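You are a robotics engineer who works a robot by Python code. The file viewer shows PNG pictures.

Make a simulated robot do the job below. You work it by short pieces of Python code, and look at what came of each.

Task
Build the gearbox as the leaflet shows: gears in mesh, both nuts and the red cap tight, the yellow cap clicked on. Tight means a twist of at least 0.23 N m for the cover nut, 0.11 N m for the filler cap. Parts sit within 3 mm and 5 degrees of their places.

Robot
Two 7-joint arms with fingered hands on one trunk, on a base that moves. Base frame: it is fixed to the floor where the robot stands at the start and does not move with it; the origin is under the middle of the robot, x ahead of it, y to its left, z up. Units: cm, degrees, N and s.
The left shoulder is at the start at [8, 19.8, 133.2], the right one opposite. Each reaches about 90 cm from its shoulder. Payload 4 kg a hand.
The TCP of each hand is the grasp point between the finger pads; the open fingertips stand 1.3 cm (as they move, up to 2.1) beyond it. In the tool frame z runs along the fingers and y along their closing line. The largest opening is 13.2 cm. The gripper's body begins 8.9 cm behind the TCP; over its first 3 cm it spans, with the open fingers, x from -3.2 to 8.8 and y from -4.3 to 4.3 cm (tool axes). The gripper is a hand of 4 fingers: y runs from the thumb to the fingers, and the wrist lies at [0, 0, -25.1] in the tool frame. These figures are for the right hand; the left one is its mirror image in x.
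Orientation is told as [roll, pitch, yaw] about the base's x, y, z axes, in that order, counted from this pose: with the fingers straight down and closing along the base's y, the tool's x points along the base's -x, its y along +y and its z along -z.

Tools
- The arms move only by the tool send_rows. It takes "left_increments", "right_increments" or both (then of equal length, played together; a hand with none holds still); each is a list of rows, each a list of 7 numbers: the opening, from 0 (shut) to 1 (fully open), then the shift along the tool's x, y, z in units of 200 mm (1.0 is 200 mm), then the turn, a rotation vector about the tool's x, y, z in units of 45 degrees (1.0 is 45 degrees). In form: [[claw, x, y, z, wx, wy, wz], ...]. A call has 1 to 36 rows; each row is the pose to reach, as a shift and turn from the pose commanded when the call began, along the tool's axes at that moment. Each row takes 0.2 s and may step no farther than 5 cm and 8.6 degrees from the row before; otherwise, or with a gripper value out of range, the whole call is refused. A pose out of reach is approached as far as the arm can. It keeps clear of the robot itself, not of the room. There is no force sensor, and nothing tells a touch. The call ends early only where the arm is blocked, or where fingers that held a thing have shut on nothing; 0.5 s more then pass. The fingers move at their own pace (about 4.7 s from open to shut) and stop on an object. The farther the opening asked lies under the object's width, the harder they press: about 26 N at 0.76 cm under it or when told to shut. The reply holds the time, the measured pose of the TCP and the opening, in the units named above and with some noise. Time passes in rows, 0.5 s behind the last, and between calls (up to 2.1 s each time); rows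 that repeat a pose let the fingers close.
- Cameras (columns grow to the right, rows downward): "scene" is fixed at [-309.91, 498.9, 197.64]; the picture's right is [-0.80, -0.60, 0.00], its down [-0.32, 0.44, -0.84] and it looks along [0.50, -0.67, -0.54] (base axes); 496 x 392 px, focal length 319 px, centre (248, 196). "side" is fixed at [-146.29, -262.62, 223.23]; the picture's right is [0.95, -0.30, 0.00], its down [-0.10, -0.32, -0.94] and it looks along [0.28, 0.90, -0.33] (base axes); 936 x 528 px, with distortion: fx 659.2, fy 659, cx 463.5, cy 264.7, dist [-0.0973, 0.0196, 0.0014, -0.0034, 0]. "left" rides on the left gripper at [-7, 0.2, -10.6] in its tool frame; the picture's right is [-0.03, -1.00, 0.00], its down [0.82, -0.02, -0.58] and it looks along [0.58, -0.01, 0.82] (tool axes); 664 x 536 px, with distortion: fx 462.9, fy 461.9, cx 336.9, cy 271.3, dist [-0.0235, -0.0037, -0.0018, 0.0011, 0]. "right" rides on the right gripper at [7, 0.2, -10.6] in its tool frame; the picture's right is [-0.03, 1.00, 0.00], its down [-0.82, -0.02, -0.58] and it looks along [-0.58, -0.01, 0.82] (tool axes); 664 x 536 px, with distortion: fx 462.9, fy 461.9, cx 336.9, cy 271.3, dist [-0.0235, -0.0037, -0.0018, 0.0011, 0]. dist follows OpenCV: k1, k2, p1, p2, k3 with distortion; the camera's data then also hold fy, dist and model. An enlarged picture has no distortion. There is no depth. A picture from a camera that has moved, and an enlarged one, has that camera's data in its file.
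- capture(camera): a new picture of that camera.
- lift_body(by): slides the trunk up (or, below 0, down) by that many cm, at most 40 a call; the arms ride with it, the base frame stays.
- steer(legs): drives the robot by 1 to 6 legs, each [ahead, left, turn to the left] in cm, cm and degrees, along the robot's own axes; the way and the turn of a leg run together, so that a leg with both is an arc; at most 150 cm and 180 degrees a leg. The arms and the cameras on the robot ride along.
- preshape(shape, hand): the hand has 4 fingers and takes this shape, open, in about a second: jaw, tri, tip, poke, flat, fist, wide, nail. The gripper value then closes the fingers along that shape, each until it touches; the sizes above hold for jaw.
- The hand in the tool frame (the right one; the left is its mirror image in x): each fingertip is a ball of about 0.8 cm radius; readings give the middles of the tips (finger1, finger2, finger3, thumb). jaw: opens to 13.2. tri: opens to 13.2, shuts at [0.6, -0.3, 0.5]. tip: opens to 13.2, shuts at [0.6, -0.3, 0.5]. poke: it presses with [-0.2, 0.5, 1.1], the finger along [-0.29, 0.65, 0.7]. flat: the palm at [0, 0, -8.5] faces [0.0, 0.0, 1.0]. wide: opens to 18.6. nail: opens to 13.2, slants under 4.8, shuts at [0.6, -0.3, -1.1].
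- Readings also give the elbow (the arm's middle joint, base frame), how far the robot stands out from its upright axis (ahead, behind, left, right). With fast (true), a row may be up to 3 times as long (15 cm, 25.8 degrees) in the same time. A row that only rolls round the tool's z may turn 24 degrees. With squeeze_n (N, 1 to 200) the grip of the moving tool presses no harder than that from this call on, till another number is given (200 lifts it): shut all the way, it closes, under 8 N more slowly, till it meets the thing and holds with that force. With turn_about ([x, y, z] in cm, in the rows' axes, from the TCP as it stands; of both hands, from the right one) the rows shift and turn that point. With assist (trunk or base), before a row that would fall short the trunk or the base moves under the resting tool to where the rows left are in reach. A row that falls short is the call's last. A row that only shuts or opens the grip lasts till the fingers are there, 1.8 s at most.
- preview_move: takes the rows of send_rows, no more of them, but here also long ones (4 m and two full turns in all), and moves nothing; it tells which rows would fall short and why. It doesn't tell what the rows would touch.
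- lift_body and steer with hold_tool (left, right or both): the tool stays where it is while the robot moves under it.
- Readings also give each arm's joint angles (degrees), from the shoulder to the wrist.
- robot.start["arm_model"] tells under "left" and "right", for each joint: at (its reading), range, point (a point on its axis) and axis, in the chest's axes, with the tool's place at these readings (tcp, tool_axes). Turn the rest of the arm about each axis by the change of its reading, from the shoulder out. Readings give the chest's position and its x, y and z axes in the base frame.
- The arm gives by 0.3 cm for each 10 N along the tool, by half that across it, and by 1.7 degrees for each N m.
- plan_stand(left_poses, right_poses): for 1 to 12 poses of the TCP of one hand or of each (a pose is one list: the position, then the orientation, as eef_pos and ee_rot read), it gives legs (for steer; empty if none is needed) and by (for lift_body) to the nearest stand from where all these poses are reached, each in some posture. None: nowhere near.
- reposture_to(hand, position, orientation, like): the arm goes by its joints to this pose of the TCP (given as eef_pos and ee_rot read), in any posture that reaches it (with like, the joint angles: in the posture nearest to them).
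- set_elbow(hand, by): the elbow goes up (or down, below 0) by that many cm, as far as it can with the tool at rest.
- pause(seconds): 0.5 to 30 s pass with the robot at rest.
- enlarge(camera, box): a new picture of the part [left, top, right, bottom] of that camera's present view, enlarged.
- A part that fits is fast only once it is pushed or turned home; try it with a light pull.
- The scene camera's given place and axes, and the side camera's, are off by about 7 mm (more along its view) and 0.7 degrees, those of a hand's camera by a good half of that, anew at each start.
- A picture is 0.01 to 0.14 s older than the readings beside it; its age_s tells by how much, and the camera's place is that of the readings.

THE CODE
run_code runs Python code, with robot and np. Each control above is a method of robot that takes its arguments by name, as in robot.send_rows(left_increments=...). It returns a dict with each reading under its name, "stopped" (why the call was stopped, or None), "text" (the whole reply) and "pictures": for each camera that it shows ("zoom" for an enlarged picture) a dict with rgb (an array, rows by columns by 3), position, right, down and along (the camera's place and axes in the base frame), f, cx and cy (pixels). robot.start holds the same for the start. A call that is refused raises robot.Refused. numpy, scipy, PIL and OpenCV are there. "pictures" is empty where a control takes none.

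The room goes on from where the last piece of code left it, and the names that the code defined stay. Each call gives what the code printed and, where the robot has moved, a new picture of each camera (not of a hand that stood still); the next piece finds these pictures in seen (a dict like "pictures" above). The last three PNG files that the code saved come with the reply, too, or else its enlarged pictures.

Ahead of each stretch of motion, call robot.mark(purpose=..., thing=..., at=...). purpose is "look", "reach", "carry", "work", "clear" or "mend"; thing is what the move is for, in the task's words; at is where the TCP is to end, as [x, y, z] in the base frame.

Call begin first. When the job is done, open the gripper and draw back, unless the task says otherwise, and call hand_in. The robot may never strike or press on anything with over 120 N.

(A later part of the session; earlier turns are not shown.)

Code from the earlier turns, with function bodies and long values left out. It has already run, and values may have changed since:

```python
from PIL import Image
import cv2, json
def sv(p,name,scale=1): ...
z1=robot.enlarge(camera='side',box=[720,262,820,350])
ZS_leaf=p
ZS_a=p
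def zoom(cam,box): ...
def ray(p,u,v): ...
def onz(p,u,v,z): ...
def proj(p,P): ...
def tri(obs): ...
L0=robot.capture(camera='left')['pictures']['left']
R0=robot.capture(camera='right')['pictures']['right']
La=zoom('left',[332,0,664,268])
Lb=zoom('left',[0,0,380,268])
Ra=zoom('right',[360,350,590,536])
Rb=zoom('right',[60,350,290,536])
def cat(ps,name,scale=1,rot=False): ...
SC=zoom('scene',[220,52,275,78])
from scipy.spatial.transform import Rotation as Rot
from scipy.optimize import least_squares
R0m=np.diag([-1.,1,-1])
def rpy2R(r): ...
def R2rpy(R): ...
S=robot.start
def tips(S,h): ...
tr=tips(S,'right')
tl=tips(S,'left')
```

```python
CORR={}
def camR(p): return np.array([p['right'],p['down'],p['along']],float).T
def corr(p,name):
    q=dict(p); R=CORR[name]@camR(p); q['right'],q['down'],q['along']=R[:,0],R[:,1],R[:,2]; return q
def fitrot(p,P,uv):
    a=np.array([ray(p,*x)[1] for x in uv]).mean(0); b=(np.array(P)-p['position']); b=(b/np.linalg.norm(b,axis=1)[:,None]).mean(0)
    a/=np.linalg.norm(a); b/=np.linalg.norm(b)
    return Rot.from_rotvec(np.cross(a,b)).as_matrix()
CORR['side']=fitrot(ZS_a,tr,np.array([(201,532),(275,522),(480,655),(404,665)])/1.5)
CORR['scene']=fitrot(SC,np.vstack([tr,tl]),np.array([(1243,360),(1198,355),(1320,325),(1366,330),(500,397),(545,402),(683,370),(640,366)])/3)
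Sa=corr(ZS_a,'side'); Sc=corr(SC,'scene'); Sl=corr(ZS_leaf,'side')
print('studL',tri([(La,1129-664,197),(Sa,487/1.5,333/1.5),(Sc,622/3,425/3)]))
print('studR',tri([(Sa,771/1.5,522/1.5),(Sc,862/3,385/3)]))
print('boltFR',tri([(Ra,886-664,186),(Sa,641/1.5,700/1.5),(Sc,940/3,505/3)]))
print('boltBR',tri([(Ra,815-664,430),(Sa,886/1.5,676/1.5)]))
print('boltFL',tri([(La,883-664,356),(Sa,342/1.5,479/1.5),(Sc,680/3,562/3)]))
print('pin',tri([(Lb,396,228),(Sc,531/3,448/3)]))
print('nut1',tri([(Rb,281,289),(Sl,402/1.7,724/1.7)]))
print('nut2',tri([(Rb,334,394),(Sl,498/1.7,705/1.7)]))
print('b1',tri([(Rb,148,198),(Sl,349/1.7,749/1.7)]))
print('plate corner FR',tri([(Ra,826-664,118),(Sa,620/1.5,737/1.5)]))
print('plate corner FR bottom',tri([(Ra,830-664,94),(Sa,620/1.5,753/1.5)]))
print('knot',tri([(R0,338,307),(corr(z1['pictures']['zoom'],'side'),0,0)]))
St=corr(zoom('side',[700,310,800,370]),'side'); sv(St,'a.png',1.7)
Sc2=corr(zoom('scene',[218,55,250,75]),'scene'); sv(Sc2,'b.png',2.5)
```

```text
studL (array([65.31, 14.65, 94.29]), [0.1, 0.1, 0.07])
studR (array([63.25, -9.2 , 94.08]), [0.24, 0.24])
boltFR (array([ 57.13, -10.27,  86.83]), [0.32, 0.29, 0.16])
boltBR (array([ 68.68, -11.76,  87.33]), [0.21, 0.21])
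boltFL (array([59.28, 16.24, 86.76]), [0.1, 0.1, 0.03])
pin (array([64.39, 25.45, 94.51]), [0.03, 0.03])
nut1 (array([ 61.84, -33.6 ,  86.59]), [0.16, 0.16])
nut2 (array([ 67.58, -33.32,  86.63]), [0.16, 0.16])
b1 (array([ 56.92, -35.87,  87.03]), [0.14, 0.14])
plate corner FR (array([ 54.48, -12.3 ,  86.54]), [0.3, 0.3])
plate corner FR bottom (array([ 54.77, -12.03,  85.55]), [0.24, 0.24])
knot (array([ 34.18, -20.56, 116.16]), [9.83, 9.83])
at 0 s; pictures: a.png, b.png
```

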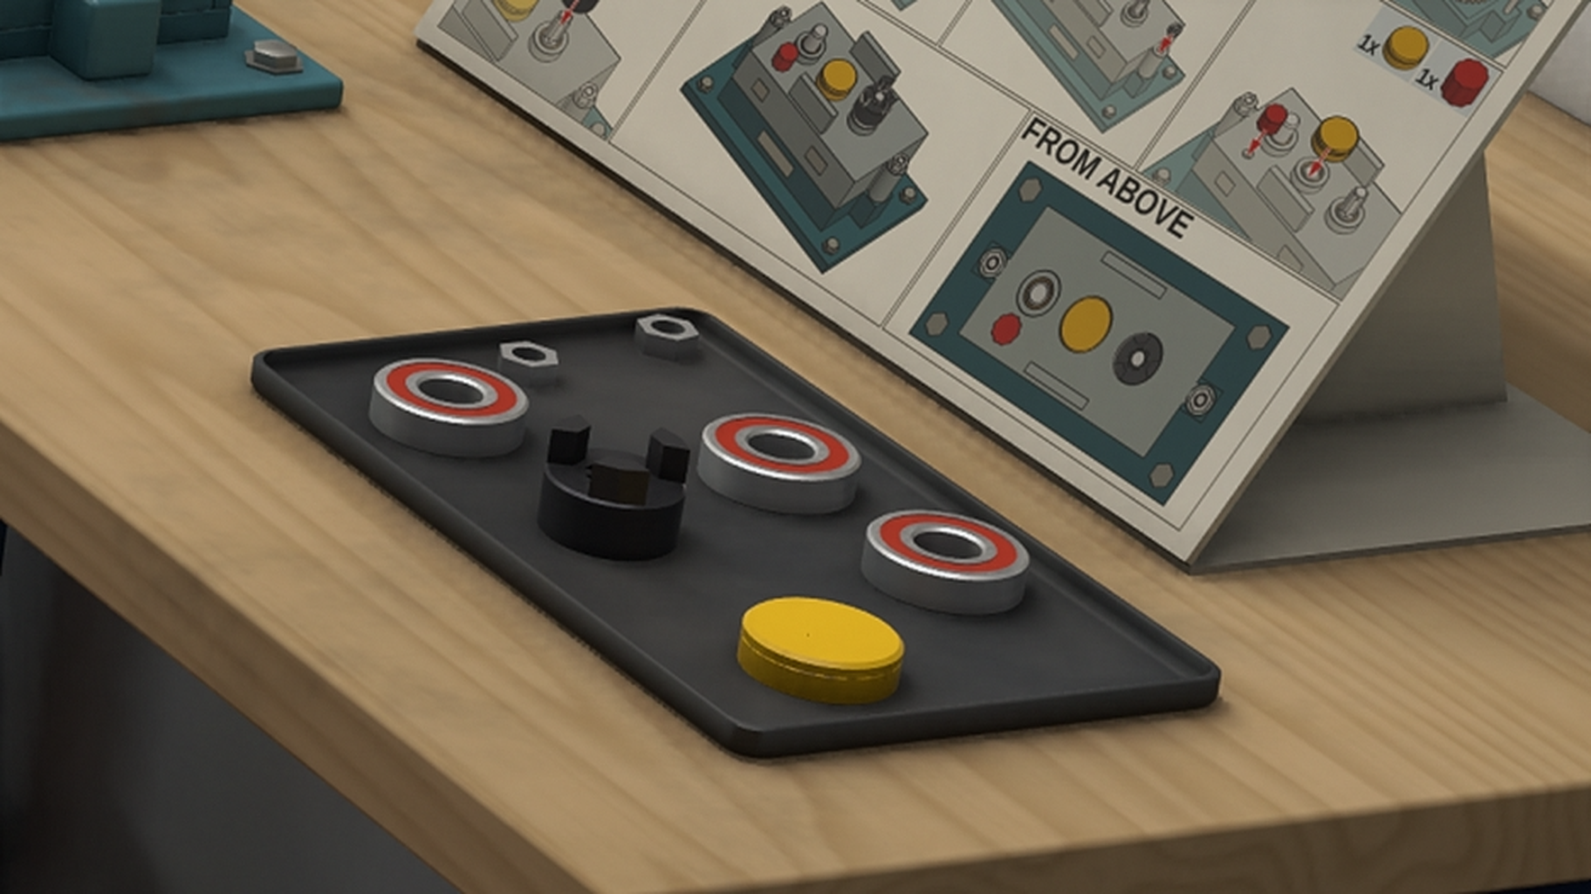

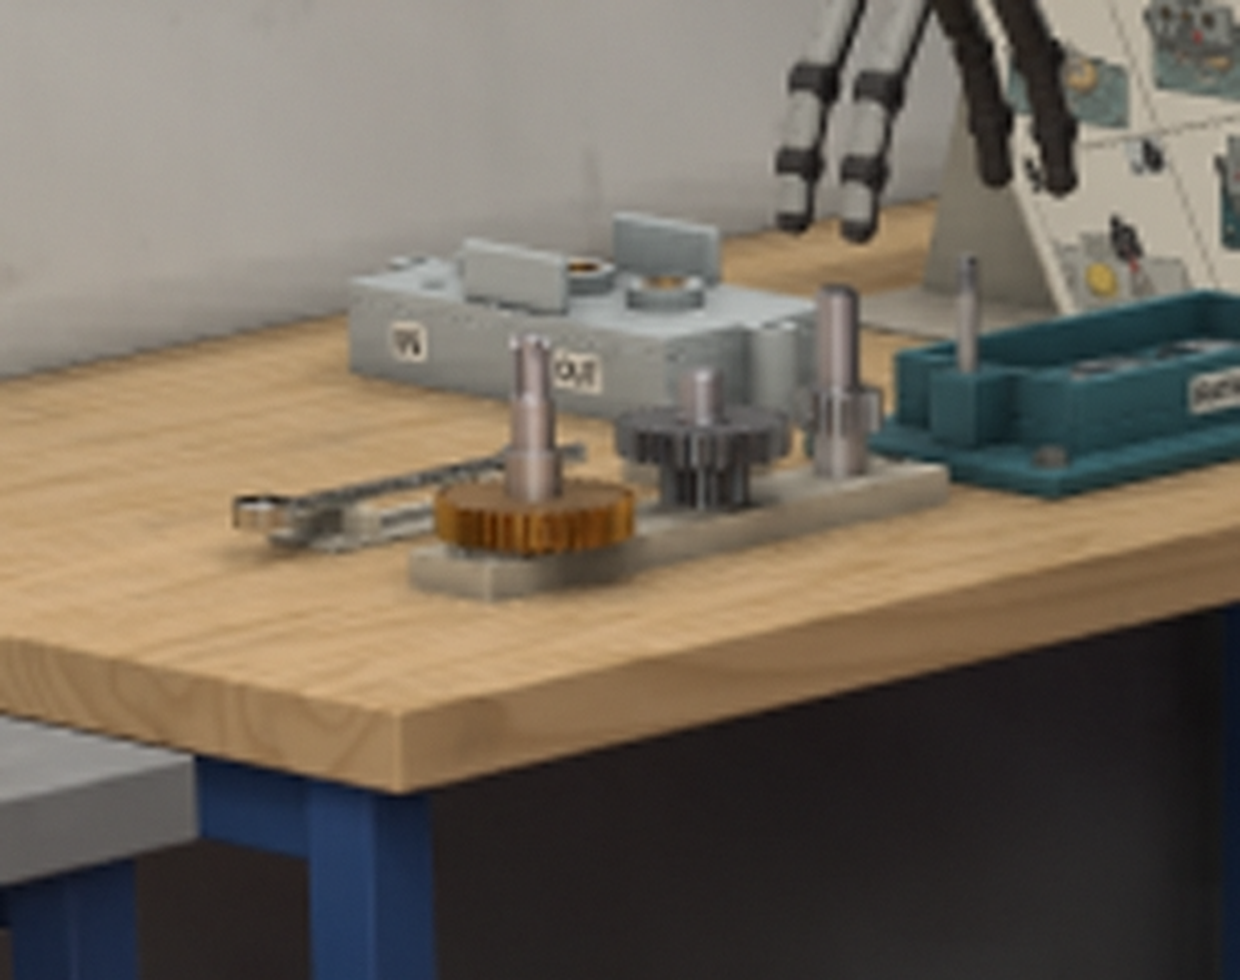

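```python
ZT=85.35
def st(u,v,z): return onz(St,u/1.7,v/1.7,z)
for n,(u,v,z) in dict(b1=(449,390,87.1),b2=(781,447,87.1),b3=(946,545,87.1),yel=(822,632,87.0),coup=(613,478,88.0),nut1=(528,354,86.6),nut2=(667,327,86.6),
   t1=(252,385,ZT),t2=(745,757,ZT),t3=(1220,700,ZT),leafR=(1190,570,ZT),leafL=(416,45,ZT)).items(): print(n,st(u,v,z))
d=np.dot(st(781,447,87.1)-St['position'],St['along']); k=d/St['f']/1.7; print('cm/px',k)
print('bearing dia',np.linalg.norm(st(701,440,87.1)-st(861,455,87.1)),'yel',np.linalg.norm(st(741,625,87.1)-st(904,640,87.1)),'coup',np.linalg.norm(st(541,472,88)-st(686,486,88)))
def sa(u,v,z): return onz(Sa,u/1.5,v/1.5,z)
print('cover corner bottom',sa(888,552,ZT),sa(757,462,ZT))
print('cover top corner',tri([(Sa,765/1.5,385/1.5),(Sc2,668/2.5,335/2.5)]))
print('boss out',tri([(Sa,943/1.5,399/1.5),(Sc2,665/2.5,283/2.5)]))
print('boss mid',tri([(Sa,1056/1.5,390/1.5),(Sc2,578/2.5,267/2.5)]))
print('rib +y top near',tri([(Sa,919/1.5,328/1.5),(Sc2,566/2.5,256/2.5)]),tri([(Sa,1045/1.5,319/1.5),(Sc2,466/2.5,240/2.5)]))
print('rib -y top near',tri([(Sa,1038/1.5,405/1.5),(Sc2,716/2.5,227/2.5)]))
print('red',sa(528,376,88.5), sa(528,376,89))
print('rings',sa(668,592,87.5),sa(597,543,87.5),sa(533,498,87.5))
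print('wall corner',tri([(Sa,625/1.5,630/1.5),(Ra,990-664,288)]))
for n,(u,v) in dict(brass=(531,338),dark=(703,369),pin=(837,287)).items():
    o,dd=ray(Sc2,u/2.5,v/2.5); n_=np.array([np.cos(np.radians(-4.6)),np.sin(np.radians(-4.6)),0]); t=np.dot(np.array([64.39,25.45,94.5])-o,n_)/np.dot(dd,n_); print(n,o+t*dd)
print('leaf top',tri([(Sl,1242/1.7,320/1.7),(Sc,985/3,100/3)]))
o,dd=ray(Sl,657/1.7,15/1.7); print([o+dd*(y-o[1])/dd[1] for y in (-12,-13,-14)])
```

```text
b1 [ 56.57 -36.13  87.1 ]
b2 [ 63.98 -42.8   87.1 ]
b3 [ 64.13 -50.04  87.1 ]
yel [ 56.46 -53.54  87.  ]
coup [ 55.99 -44.46  88.  ]
nut1 [ 61.57 -33.84  86.6 ]
nut2 [ 67.33 -33.53  86.6 ]
t1 [ 53.23 -30.95  85.35]
t2 [ 50.96 -57.03  85.35]
t3 [ 67.45 -58.4   85.35]
leafR [ 72.97 -51.05  85.35]
leafL [76.59 -9.59 85.35]
cm/px 0.03212017863827583
bearing dia 4.809963580630186 yel 4.7143306005067105 coup 4.312318256888382
cover corner bottom [80.88  3.65 85.35] [82.05 15.02 85.35]
cover top corner (array([82.4 , 15.59, 89.24]), [0.08, 0.08])
boss out (array([87.65,  9.31, 90.2 ]), [0.01, 0.01])
boss mid (array([93.58,  8.59, 90.22]), [0.0, 0.0])
rib +y top near (array([89.74, 14.11, 91.84]), [0.0, 0.0]) (array([96.5 , 13.36, 91.78]), [0.01, 0.01])
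rib -y top near (array([88.68,  4.07, 91.83]), [0.05, 0.05])
red [73.11 21.49 88.5 ] [72.3  20.43 89.  ]
rings [64.59 -1.4  87.5 ] [65.01  4.52 87.5 ] [65.46 10.1  87.5 ]
wall corner (array([56.98, -8.51, 89.87]), [0.32, 0.32])
brass [66.   45.5  95.08]
dark [65.12 34.48 92.32]
pin [64.4  25.55 94.62]
leaf top (array([ 86.08, -53.08, 108.33]), [3.66, 3.66])
[array([ 90.37, -12.  , 112.14]), array([ 89.43, -13.  , 112.58]), array([ 88.48, -14.  , 113.02])]
at 0 s; pictures: none, as the robot has not moved
```

```python
AM=robot.start['arm_model']
def fk(h,q):
    m=AM[h]; R=np.eye(3); t=np.zeros(3); pts=[]
    for i in range(7):
        a=np.array(m['axis'][i]); a/=np.linalg.norm(a); p=np.array(m['point'][i])
        pts.append(R@p+t)
        Ri=Rot.from_rotvec(a*np.radians(q[i]-m['at'][i])).as_matrix(); ti=p-Ri@p
        t=R@ti+t; R=R@Ri
    return R@np.array(m['tcp'])+t, R@np.array(m['tool_axes']).T, np.array(pts)
def ik(h,P,R,q0,chest):
    rg=np.array(AM[h]['range']); q0=np.clip(q0,rg[:,0]+.5,rg[:,1]-.5)
    def f(q):
        p,r,_=fk(h,q); return np.r_[p+chest-P,Rot.from_matrix(r@R.T).as_rotvec()*40,(q-q0)*0.0005]
    s=least_squares(f,q0,bounds=(rg[:,0],rg[:,1])); return s.x,np.linalg.norm(s.fun[:6])
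Lp=[[92.6,8.7,91,0,0,-6],[92.6,8.7,102,0,0,-6],[64.3,2.7,105,0,0,85],[64.3,2.7,95,0,0,85],[66,45.5,93,0,0,0],[65,34.5,90,0,0,0],[64.4,25.5,93,0,0,0],[64.4,25.5,105,0,0,0],[64,-2,92,0,0,0],[73,21,88,0,0,0]]
Rp=[[56.6,-36,87,0,0,0],[56.6,-36,100,0,0,0],[64,-50,87,0,0,0],[56.5,-53.5,87,0,0,0],[65,9,88,0,0,85],[65.3,14.6,95,0,0,85],[63.3,-9,95,0,0,85],[63.3,-9,106,0,0,85]]
print(robot.plan_stand(left_poses=Lp,right_poses=Rp))
for bx in (24,27):
  print(bx)
  for h,ps in (('left',Lp),('right',Rp)):
    for p in ps:
        q,e=ik(h,np.array(p[:3]),rpy2R(p[3:]),np.array(AM[h]['at']),np.array([bx+.45,0,133.06])); print(h,p,q.round(0),round(e,2),'elb z',round(fk(h,q)[2][3][2]+133))
```

```text
{'stopped': None, 'text': 'legs: None\nby: None', 'legs': None, 'by': None, 'pictures': {}}
24
left [92.6, 8.7, 91, 0, 0, -6] [ -10.   58.   12.   17.   33. -105.  127.] 0.0 elb z 121
left [92.6, 8.7, 102, 0, 0, -6] [ -10.   54.   30.   15.   43. -124.  138.] 0.0 elb z 125
left [64.3, 2.7, 105, 0, 0, 85] [  4. -16.  95.   2.  47. -91. 172.] 33.46 elb z 117
left [64.3, 2.7, 95, 0, 0, 85] [  9. -66.  95.  54.  44. -87. 172.] 26.12 elb z 113
left [66, 45.5, 93, 0, 0, 0] [  37.  -12.   70.   52.   56. -143.  109.] 0.0 elb z 111
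left [65, 34.5, 90, 0, 0, 0] [  24.  -29.   71.   67.   54. -141.  120.] 0.0 elb z 108
left [64.4, 25.5, 93, 0, 0, 0] [  10.  -40.   82.   70.   59. -146.  139.] 0.0 elb z 110
left [64.4, 25.5, 105, 0, 0, 0] [  10.  -43.   95.   70.   74. -164.  154.] 4.63 elb z 113
left [64, -2, 92, 0, 0, 0] [ -34.  -30.   90.   44.   48. -131.  172.] 0.0 elb z 113
left [73, 21, 88, 0, 0, 0] [   2.  -18.   70.   51.   47. -130.  135.] 0.0 elb z 110
right [56.6, -36, 87, 0, 0, 0] [ 34. -46.  73.  77. 132. 132.   8.] 0.0 elb z 108
right [56.6, -36, 100, 0, 0, 0] [ 34. -53.  95.  77. 106. 164. -18.] 0.84 elb z 113
right [64, -50, 87, 0, 0, 0] [ 44.  -7.  59.  51. 134. 129.   0.] 0.0 elb z 109
right [56.5, -53.5, 87, 0, 0, 0] [ 54. -14.  64.  53. 133. 129. -11.] 0.0 elb z 109
right [65, 9, 88, 0, 0, 85] [-41.  -8.  61.  51. 132. 131.  -1.] 0.0 elb z 109
right [65.3, 14.6, 95, 0, 0, 85] [-46.   3.  63.  44. 124. 143.  -5.] 0.0 elb z 113
right [63.3, -9, 95, 0, 0, 85] [-19. -45.  93.  62. 124. 143. -32.] 0.0 elb z 113
right [63.3, -9, 106, 0, 0, 85] [-19. -42.  95.  69. 106. 164. -50.] 5.41 elb z 113
27
left [92.6, 8.7, 91, 0, 0, -6] [ -11.   40.   33.   20.   37. -113.  132.] 0.0 elb z 119
left [92.6, 8.7, 102, 0, 0, -6] [ -11.   41.   47.   16.   47. -131.  142.] 0.0 elb z 123
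left [64.3, 2.7, 105, 0, 0, 85] [  14.  -66.   95.   66.   50. -100.  172.] 31.22 elb z 113
left [64.3, 2.7, 95, 0, 0, 85] [  9. -66.  95.  53.  45. -88. 172.] 26.16 elb z 113
left [66, 45.5, 93, 0, 0, 0] [  40.  -18.   72.   57.   58. -146.  108.] 0.0 elb z 110
left [65, 34.5, 90, 0, 0, 0] [  26.  -35.   71.   74.   56. -143.  120.] 0.0 elb z 108
left [64.4, 25.5, 93, 0, 0, 0] [  11.  -47.   81.   78.   60. -148.  139.] 0.0 elb z 110
left [64.4, 25.5, 105, 0, 0, 0] [  11.  -54.   95.   81.   74. -164.  153.] 4.89 elb z 113
left [64, -2, 92, 0, 0, 0] [ -37.  -39.   95.   46.   46. -128.  172.] 0.57 elb z 114
left [73, 21, 88, 0, 0, 0] [   2.  -25.   71.   59.   49. -132.  137.] 0.0 elb z 109
right [56.6, -36, 87, 0, 0, 0] [ 37. -52.  73.  82. 133. 131.   5.] 0.0 elb z 108
right [56.6, -36, 100, 0, 0, 0] [ 37. -60.  95.  84. 106. 164. -22.] 0.77 elb z 113
right [64, -50, 87, 0, 0, 0] [ 46. -13.  63.  54. 133. 130.  -3.] 0.0 elb z 109
right [56.5, -53.5, 87, 0, 0, 0] [ 58. -19.  67.  55. 133. 130. -15.] 0.0 elb z 109
right [65, 9, 88, 0, 0, 85] [-44. -15.  64.  55. 131. 132.   0.] 0.0 elb z 109
right [65.3, 14.6, 95, 0, 0, 85] [-49.  -3.  67.  47. 122. 145.  -4.] 0.0 elb z 112
right [63.3, -9, 95, 0, 0, 85] [-21. -54.  95.  69. 124. 143. -30.] 0.0 elb z 113
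right [63.3, -9, 106, 0, 0, 85] [-21. -53.  95.  81. 106. 164. -48.] 5.69 elb z 113
at 0 s; pictures: scene, side
```

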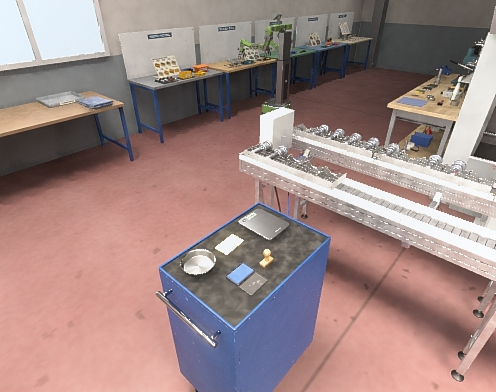

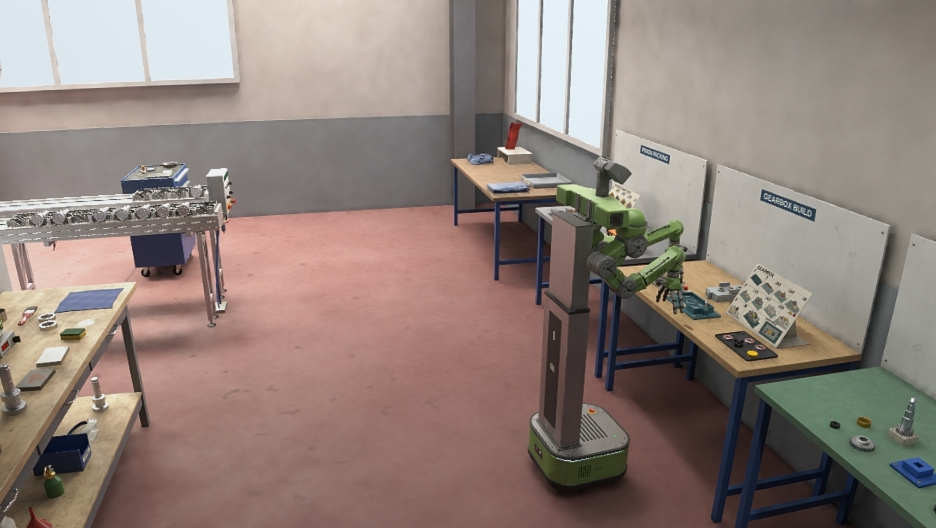

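```python
sv(zoom('side',[520,330,800,500]),'a.png')
Lp=[[92.6,8.7,91,0,0,174],[92.6,8.7,102,0,0,174],[64.3,2.7,104,0,0,-95],[64.3,2.7,95,0,0,-95],[66,45.5,93,0,0,-90],[64.4,25.5,104,0,0,-90],[64,-2,92,0,0,-90],[73,21,88,0,0,-90]]
Rp=[[56.6,-36,87,0,0,0],[56.6,-36,100,0,0,0],[64,-50,87,0,0,0],[56.5,-53.5,87,0,0,0],[65,9,88,0,0,85],[65.3,14.6,95,0,0,85],[63.3,-9,95,0,0,85],[63.3,-9,104,0,0,85]]
print(robot.plan_stand(left_poses=Lp,right_poses=Rp)['text'])
for h,ps,q0 in (('left',Lp,[0,0,60,40,50,-130,0]),('right',Rp,AM['right']['at'])):
    for p in ps:
        q,e=ik(h,np.array(p[:3]),rpy2R(p[3:]),np.array(q0),np.array([26+.45,0,139.06])); print(h,p,q.round(0),round(e,2))
```

```text
legs: None
by: None
left [92.6, 8.7, 91, 0, 0, 174] [-11.  52.   8.  22.  31. -99. -55.] 0.0
left [92.6, 8.7, 102, 0, 0, 174] [ -11.   44.   29.   27.   43. -124.  -42.] 0.0
left [64.3, 2.7, 104, 0, 0, -95] [ -30.  -39.   95.   59.   65. -153.   89.] 0.0
left [64.3, 2.7, 95, 0, 0, -95] [ -30.  -39.   85.   56.   46. -128.   71.] 0.0
left [66, 45.5, 93, 0, 0, -90] [  39.  -17.   67.   53.   46. -129.    7.] 0.0
left [64.4, 25.5, 104, 0, 0, -90] [  11.  -50.   95.   70.   68. -157.   57.] 0.0
left [64, -2, 92, 0, 0, -90] [ -36.  -31.   79.   50.   42. -122.   78.] 0.0
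left [73, 21, 88, 0, 0, -90] [   2.  -21.   65.   52.   39. -117.   38.] 0.0
right [56.6, -36, 87, 0, 0, 0] [ 36. -46.  65.  76. 140. 118.  14.] 0.0
right [56.6, -36, 100, 0, 0, 0] [ 36. -56.  87.  80. 122. 146.  -4.] 0.0
right [64, -50, 87, 0, 0, 0] [ 45.  -9.  53.  51. 141. 117.   5.] 0.0
right [56.5, -53.5, 87, 0, 0, 0] [ 57. -15.  57.  53. 141. 117.  -6.] 0.0
right [65, 9, 88, 0, 0, 85] [-43. -10.  55.  52. 140. 119.   8.] 0.0
right [65.3, 14.6, 95, 0, 0, 85] [-48.  -0.  57.  48. 132. 132.   5.] 0.0
right [63.3, -9, 95, 0, 0, 85] [-20. -46.  81.  70. 131. 133. -24.] 0.0
right [63.3, -9, 104, 0, 0, 85] [-20. -49.  95.  70. 113. 157. -42.] 0.0
at 0 s; pictures: scene, side, a.png
```

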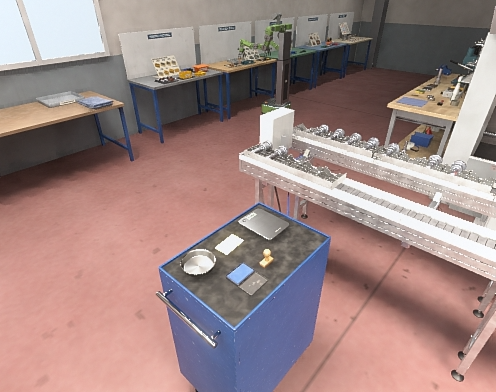

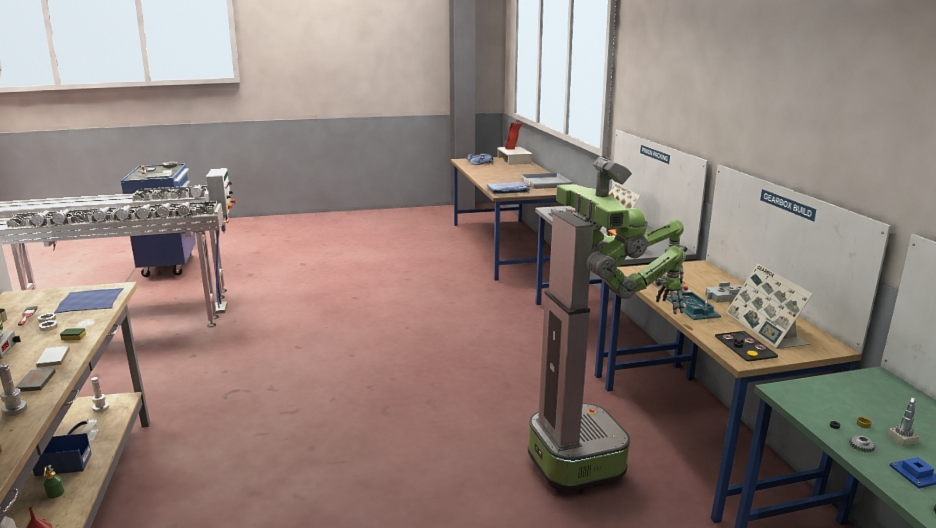

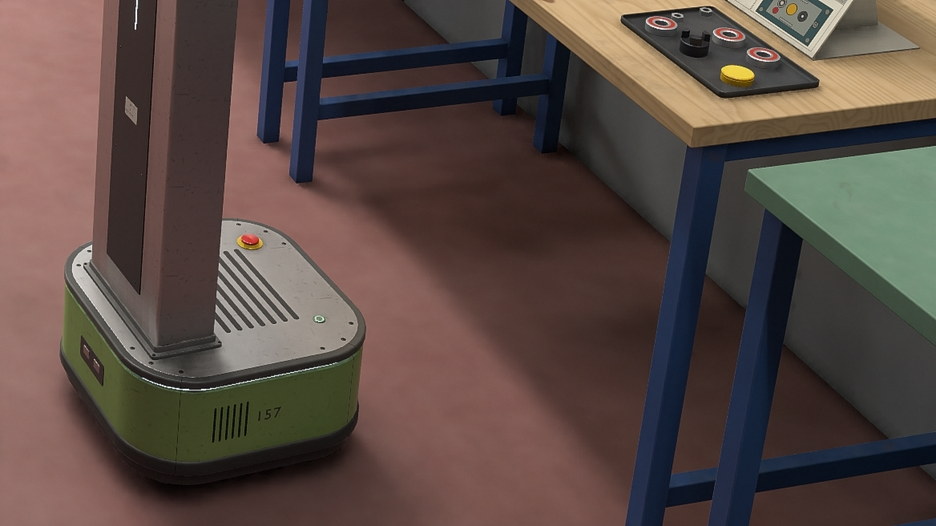

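```python
LAST={}
def show(r,hs=('left','right')):
    LAST.update({k:v for k,v in r.items() if k not in('pictures','text')})
    print('t',r.get('time_s'),'stopped',r['stopped'])
    for h in hs:
        print(h,r[h+'_eef_pos'],r[h+'_ee_rot'],'w',r[h+'_width'],'q',r[h+'_joint angles'])
robot.mark(purpose='reach',thing='bearing',at=[60.6,-17.7,104.6])
r=robot.lift_body(by=6); show(r)
L1=robot.capture(camera='left')['pictures']['left']; R1=robot.capture(camera='right')['pictures']['right']
L1a=zoom('left',[332,0,664,268]); L1b=zoom('left',[0,0,332,268]); R1a=zoom('right',[332,268,664,536]); R1b=zoom('right',[0,268,332,536])
r=robot.steer(legs=[[26,0,0]]); show(r); print(r['text'])
print({k:{a:b for a,b in v.items() if a!='rgb'} for k,v in r['pictures'].items()})
cat([L1,R1],'a.png')
```

```text
t 1.3 stopped None
left [62.09, 21.82, 104.53] [0.0, 0.0, -0.1] w 13.2 q [2.2, 22.8, 61.3, 21.3, 49.3, -133.5, 137.2]
right [34.66, -17.62, 104.79] [-0.1, 0.0, -0.1] w 13.2 q [-4.6, -61.0, 95.5, 83.3, 107.1, 162.5, 21.7]
t 4.0 stopped None
left [88.46, 21.67, 104.59] [0.0, 0.1, -0.1] w 13.2 q [2.1, 23.0, 61.3, 21.2, 49.4, -133.6, 137.3]
right [60.95, -17.67, 104.57] [-0.1, 0.1, -0.1] w 13.2 q [-4.5, -61.0, 95.7, 83.0, 107.1, 162.5, 21.6]
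time_s: 4.0
left_eef_pos: [88.46, 21.67, 104.59]
left_ee_rot: [0.0, 0.1, -0.1]
left_width: 13.2
left_shape: jaw
left_fingertips: [[-1.81, 7.38, 0.5], [1.81, 7.47, 0.5], [1.84, -7.46, 0.46], [-1.84, -7.46, 0.47]]
left_joint angles: [2.1, 23.0, 61.3, 21.2, 49.4, -133.6, 137.3]
left_elbow: [57.87, 20.74, 125.38]
right_eef_pos: [60.95, -17.67, 104.57]
right_ee_rot: [-0.1, 0.1, -0.1]
right_width: 13.2
right_shape: jaw
right_fingertips: [[1.74, 7.41, 0.51], [-1.88, 7.39, 0.51], [-1.69, -7.38, 0.4], [1.81, -7.43, 0.51]]
right_joint angles: [-4.5, -61.0, 95.7, 83.0, 107.1, 162.5, 21.6]
right_elbow: [31.94, -19.81, 118.74]
trunk travel left (down, up): [-79.8, 4.2]
robot x, y, heading: [26.51, -0.18, -0.1]
stands out: [71.8, 27.5, 30.1, 27.5]
chest position: [26.67, 0.0, 138.84]
chest axes: [[1.0, 0.0, -0.0034], [0.0, 1.0, -0.0001], [0.0034, 0.0001, 1.0]]
{}
at 4 s; pictures: scene, right, left, side, a.png
```

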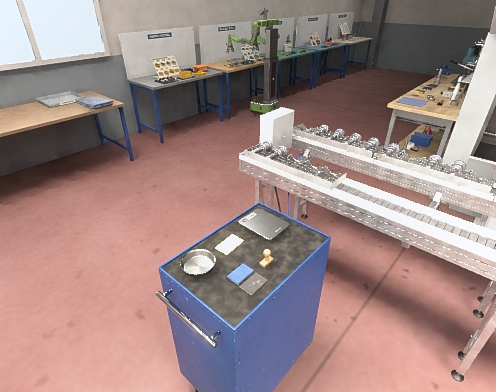

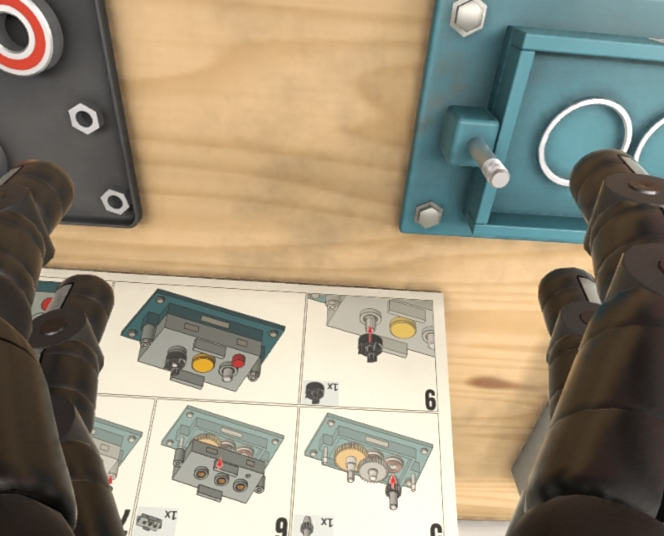

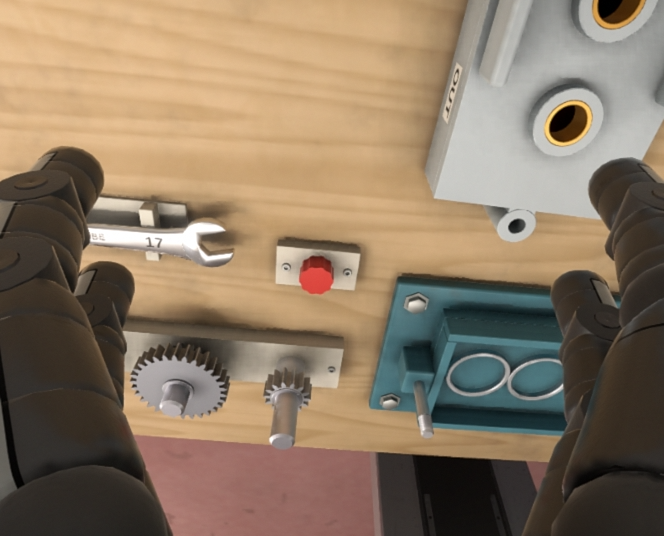

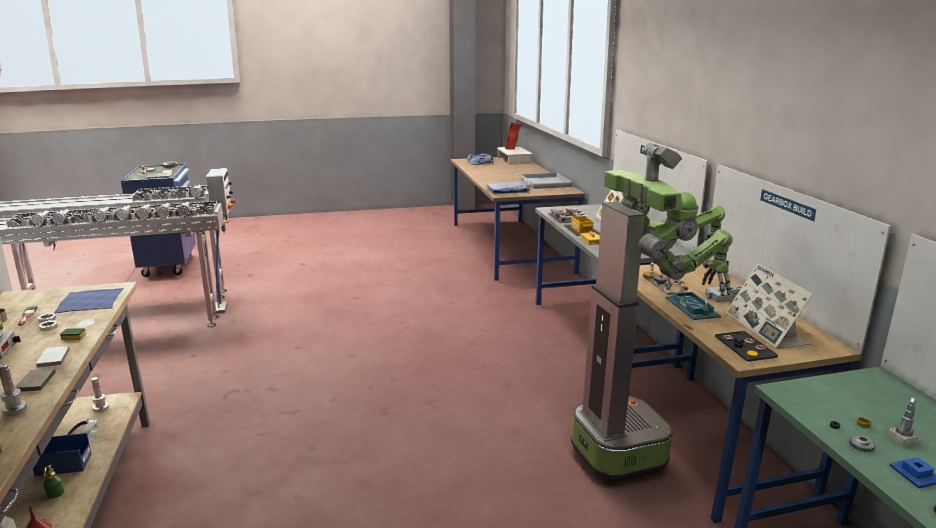

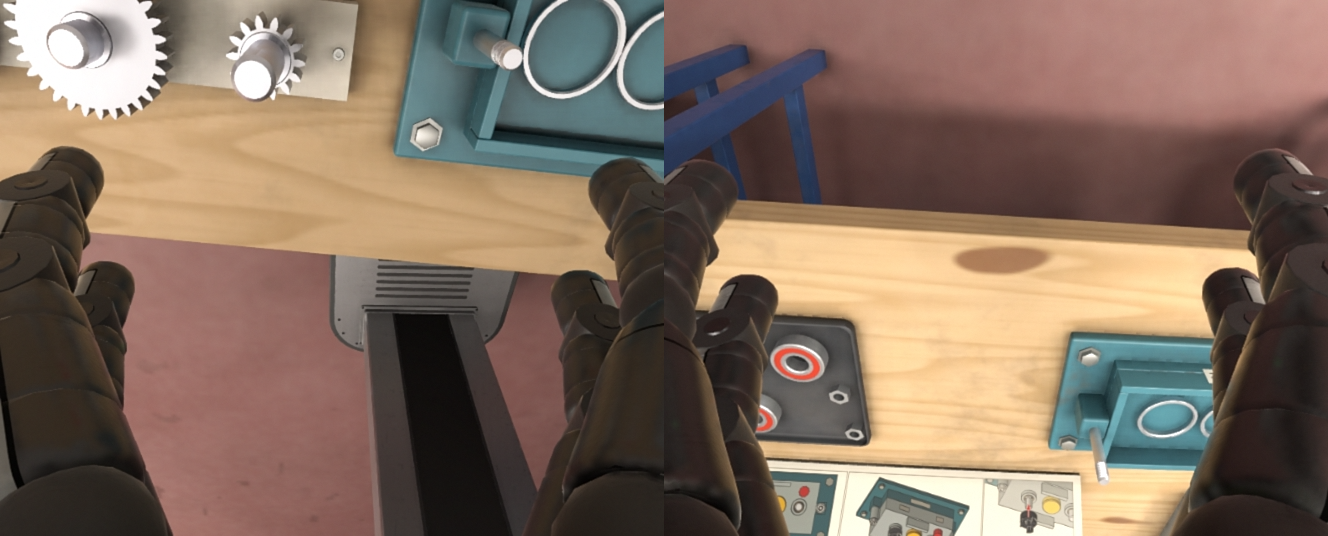

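```python
def cap(h): return robot.capture(camera=h)['pictures'][h]
L2=cap('left'); R2=cap('right')
for p in (L0,L1,L2,R0,R1,R2): print(p['position'],np.round(p['right']*1e4),np.round(p['along']*1e4))
L2a=zoom('left',[360,265,580,445]); L2b=zoom('left',[120,260,370,460]); L2c=zoom('left',[400,0,664,250]); L2d=zoom('left',[260,220,380,320])
R2a=zoom('right',[380,0,664,250]); R2b=zoom('right',[0,0,284,230]); R2c=zoom('right',[100,270,450,536])
cat([L2a,L2b],'a.png',1.3); cat([R2a,R2b],'b.png',1.3); cat([R2c['rgb'][::-1,::-1],L2d],'c.png',1.3)
```

```text
[ 69.1   21.97 109.18] [  253. -9997.    13.] [-5789.  -157. -8153.]
[ 69.16  21.98 115.08] [  242. -9997.     1.] [-5788.  -141. -8154.]
[ 95.56  22.07 115.07] [  251. -9997.    -4.] [-5798.  -143. -8146.]
[ 27.7  -17.49 109.35] [ 242. 9997.   -6.] [ 5769.  -146. -8167.]
[ 27.72 -17.4  115.43] [ 254. 9997.   -4.] [ 5760.  -151. -8173.]
[ 53.99 -17.44 115.31] [ 241. 9997.    1.] [ 5761.  -139. -8173.]
at 4 s; pictures: a.png, b.png, c.png
```

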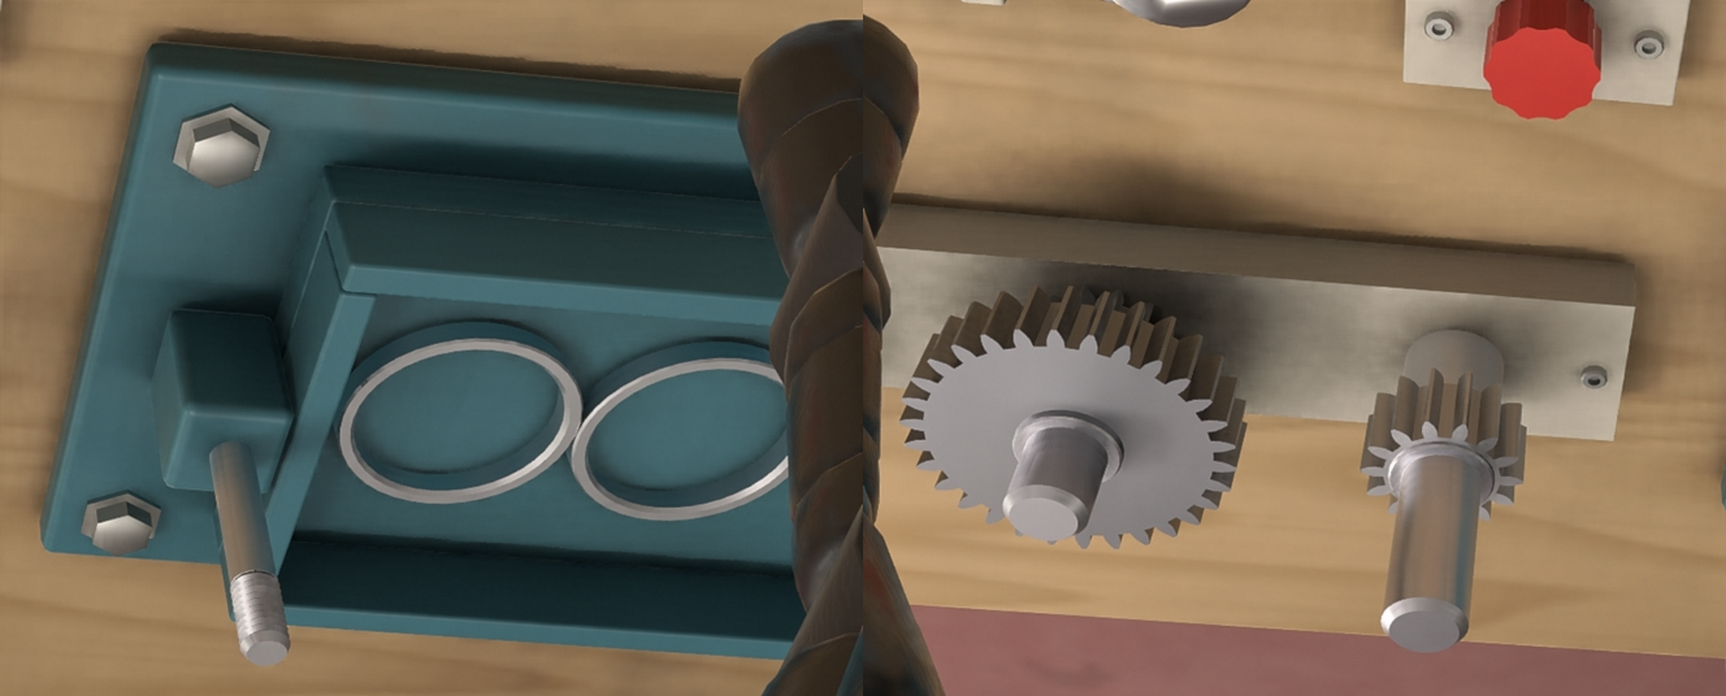

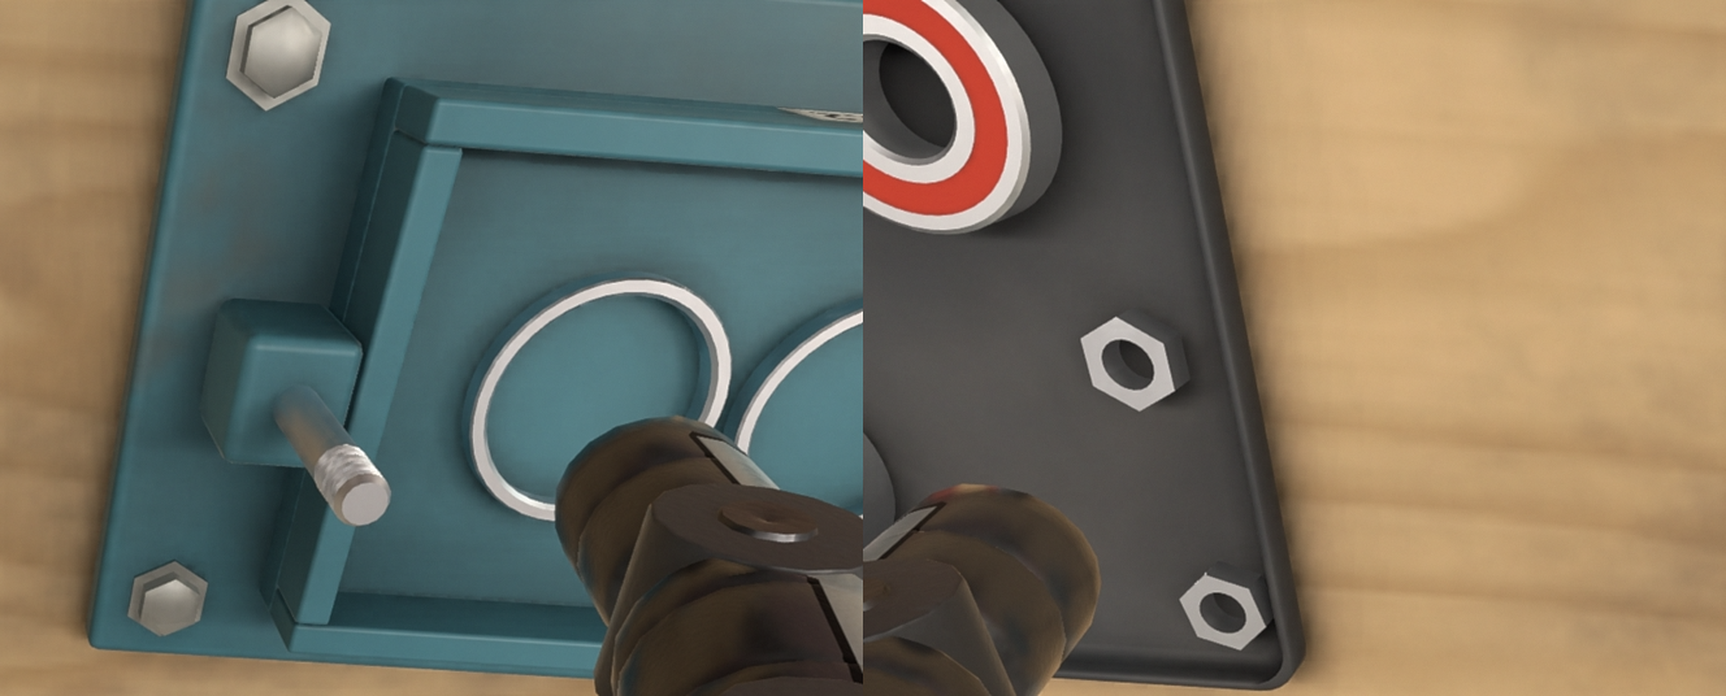

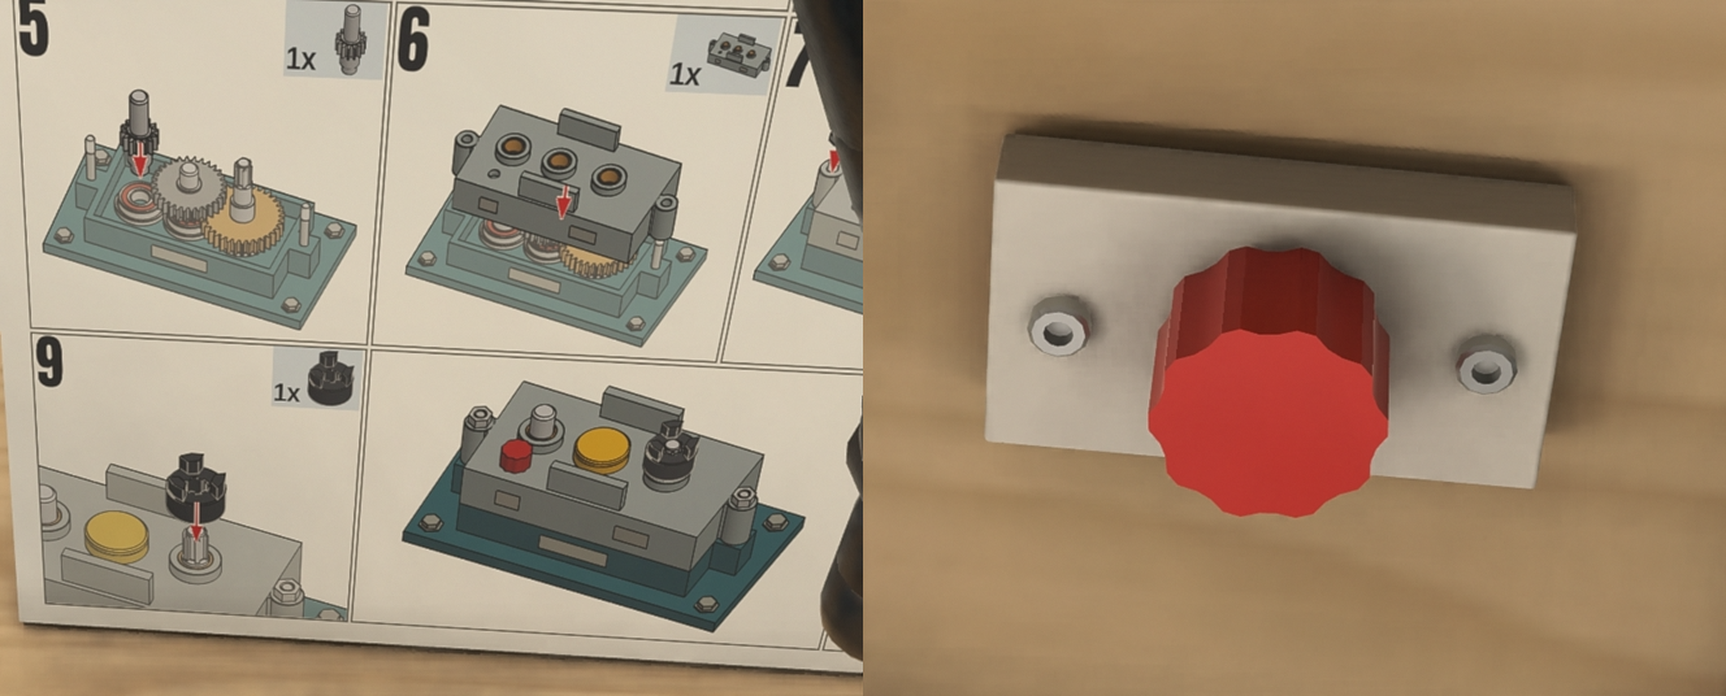

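```python
from scipy.ndimage import map_coordinates, gaussian_filter
from scipy.signal import fftconvolve
def rect(p,c,z,half,res=60):
    # top view: image up=+x, image right=-y
    n=int(2*half*res); a=(np.arange(n)-(n-1)/2)/res
    X=c[0]-a[:,None]+0*a[None,:]; Y=c[1]-a[None,:]+0*a[:,None]
    uv=proj(p,np.stack([X.ravel(),Y.ravel(),np.full(n*n,z)],1)).astype(np.float32)
    return cv2.remap(np.asarray(p['rgb']).astype('uint8'),uv[:,0].reshape(n,n)-PO,uv[:,1].reshape(n,n)-PO,cv2.INTER_CUBIC)
PO=0.5
def chan(im,ch):
    im=im.astype(float)
    return {'g':im.mean(2),'r':im[...,0],'red':im[...,0]-im[...,1],'yel':im[...,0]-im[...,2],'b':im[...,2]}[ch]
VIS=[]
def fitc(p,c,z,r,pol=1,ch='g',srch=0.8,dr=0.12,res=None,w=0.07,vis=True,arc=None):
    # pol=+1: channel higher inside; 0: either
    half=r*(1+dr)+srch+0.3; res=res or 200/half
    im=rect(p,c,z,half,res); n=im.shape[0]; g=gaussian_filter(chan(im,ch),1.3); gy,gx=np.gradient(g)
    ok=cv2.erode((im.sum(2)>0).astype('uint8'),np.ones((9,9)))>0; gx*=ok; gy*=ok
    mag=np.hypot(gx,gy); s=np.percentile(mag,90)+1e-6; nx=gx/(mag+s); ny=gy/(mag+s)
    best=(-1e9,)
    yy,xx=np.mgrid[:n,:n]; msk=np.hypot(xx-(n-1)/2,yy-(n-1)/2)<=srch*res
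    for rr in np.arange(r*(1-dr)*res,r*(1+dr)*res+.01,1.0):
        m=int(rr+4); ky,kx=np.mgrid[-m:m+1,-m:m+1]; d=np.hypot(kx,ky)+1e-9; k=np.exp(-(d-rr)**2/2); k/=k.sum()
        if pol: sc=pol*(fftconvolve(nx,k*kx/d,'same')+fftconvolve(ny,k*ky/d,'same'))
        else: sc=fftconvolve(nx*nx-ny*ny,k*(kx*kx-ky*ky)/d/d,'same')+fftconvolve(2*nx*ny,k*2*kx*ky/d/d,'same')
        sc[~msk]=-1e9; i=np.unravel_index(sc.argmax(),sc.shape)
        if sc[i]>best[0]: best=(sc[i],i[1],i[0],rr)
    x=np.array(best[1:],float); th=np.radians(np.arange(0,360,2.) if arc is None else np.arange(arc[0],arc[1],1.5))
    cs,sn=-np.sin(th),-np.cos(th)
    for it in range(2):
        ww=max(w*res,3); t=np.arange(-ww,ww+.01,.25)
        U=x[0]+(x[2]+t[None])*cs[:,None]; V=x[1]+(x[2]+t[None])*sn[:,None]
        G=-(map_coordinates(gx,[V,U],order=3)*cs[:,None]+map_coordinates(gy,[V,U],order=3)*sn[:,None]); G=G*pol if pol else abs(G)
        j=G.argmax(1); gm=G.max(1); good=(j>0)&(j<len(t)-1)&(gm>0.3*np.percentile(gm,80))
        u=U[np.arange(len(th)),j][good]; v=V[np.arange(len(th)),j][good]
        s_=least_squares(lambda a:np.hypot(u-a[0],v-a[1])-a[2],x,loss='cauchy',f_scale=0.7); x=s_.x
    inl=abs(s_.fun)<1.5
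    C=np.array([c[0]-(x[1]-(n-1)/2)/res,c[1]-(x[0]-(n-1)/2)/res,z])
    if vis:
        o=im.copy()
        for a,b in zip(u[inl],v[inl]): cv2.circle(o,(int(round(a)),int(round(b))),1,(0,255,0),-1)
        cv2.drawMarker(o,(int(round(x[0])),int(round(x[1]))),(255,0,255),cv2.MARKER_CROSS,12); VIS.append(cv2.resize(o,(360,360)))
    return C,x[2]/res,round(inl.sum()/len(th),2)
def flush(name='v.png',cols=5):
    global VIS
    if not VIS: return
    cols=min(cols,len(VIS))
    while len(VIS)%cols: VIS.append(np.zeros_like(VIS[0]))
    Image.fromarray(np.vstack([np.hstack(VIS[i:i+cols]) for i in range(0,len(VIS),cols)])).save(name); VIS=[]
OBS=[]  # (hand,pic,name,uv,radius ratio)
def addc(h,p,name,c,z,r,**k):
    C,rr,q=fitc(p,c,z,r,**k); uv=proj(p,C)[0]; ratio=rr/(p['position'][2]-z)
    raw=p.get('raw',p)
    OBS[:]=[o for o in OBS if not(o[2]==name and np.allclose(o[1]['position'],raw['position']))]
    OBS.append((h,{a:b for a,b in raw.items() if a!='rgb'},name,uv,ratio)); print(name,C,round(rr,3),q); return C
for p in (La,L1a,L2a):
    addc('left',p,'seatL',(64.8,9.0),87.1,2.45,pol=-1,ch='r',srch=1.3)
    addc('left',p,'studL',(65.3,14.65),94.3,0.36,pol=0,srch=0.5)
for p in (L1a,L2a): addc('left',p,'seatM',(64.4,3.6),87.1,2.45,pol=-1,ch='r',srch=1.3)
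for p in (Lb,L1b,L2b): addc('left',p,'pinTop',(64.4,25.45),94.5,0.68,pol=0,srch=0.5)
for p in (L1b,L2b): addc('left',p,'darkTop',(65.1,34.5),92.3,0.68,pol=0,srch=0.8)
for p in (Ra,R1a,R2a): addc('right',p,'seatR',(63.9,-2.2),87.1,2.45,pol=-1,ch='r',srch=1.5)
for p in (R1a,R2a): addc('right',p,'studR',(63.3,-9.2),94.3,0.36,pol=0,srch=1)
for p in (Rb,R1b,R2b):
    addc('right',p,'b1',(56.8,-36),87.1,1.92,pol=1,ch='red',srch=1.2)
    addc('right',p,'nut1',(61.8,-33.6),86.6,0.5,pol=-1,srch=1)
    addc('right',p,'nut2',(67.5,-33.4),86.6,0.5,pol=-1,srch=1)
flush(cols=6)
```

```text
seatL [64.76  8.66 87.1 ] 2.527 0.63
studL [65.39 14.64 94.3 ] 0.391 0.77
seatL [64.89  8.78 87.1 ] 2.435 0.72
studL [65.45 14.55 94.3 ] 0.395 0.97
seatL [64.63  8.79 87.1 ] 2.391 0.86
studL [561.18  28.54  94.3 ] 496.769 0.0
seatM [64.4   3.06 87.1 ] 2.511 0.46
seatM [64.15  3.19 87.1 ] 2.389 0.69
pinTop [64.33 25.44 94.5 ] 0.764 1.0
pinTop [64.39 25.43 94.5 ] 0.769 1.0
pinTop [64.97 25.42 94.5 ] 0.761 0.41
darkTop [65.14 34.22 92.3 ] 0.771 0.99
darkTop [65.73 34.19 92.3 ] 0.762 0.57
seatR [64.27 -3.61 87.1 ] 2.264 0.17
seatR [65.47 -2.18 87.1 ] 2.334 0.21
seatR [64.46 -2.1  87.1 ] 2.504 0.6
studR [ 63.22 -10.04  94.3 ] 0.358 0.44
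studR [63.53 -9.68 94.3 ] 0.407 0.78
b1 [ 57.13 -36.12  87.1 ] 1.99 0.62
nut1 [ 62.16 -33.7   86.6 ] 0.526 1.0
nut2 [ 68.   -33.46  86.6 ] 0.525 0.98
b1 [ 57.3  -36.14  87.1 ] 1.985 1.0
nut1 [ 62.37 -33.74  86.6 ] 0.521 0.98
nut2 [ 68.21 -33.49  86.6 ] 0.52 0.92
b1 [ 57.23 -35.75  87.1 ] 1.967 0.49
nut1 [ 62.28 -33.37  86.6 ] 0.52 1.0
nut2 [ 68.02 -33.12  86.6 ] 0.521 1.0
at 4 s; pictures: none, as the robot has not moved
```

```python
import os; print(os.listdir('.'),len(VIS)); 
im=Image.open('v.png'); print(im.size); im.resize((im.width*3//4,im.height*3//4)).save('v2.png')
```

```text
['now.json', '.link', 'leaf.png', '.new', 'a.png', '.mark', 'c.png', 'z0.png', '.shown', 'z1.png', 'v.png', 'printed.txt', 'pics', 'z2.png', 'b.png'] 0
(2160, 1800)
at 4 s; pictures: v2.png
```

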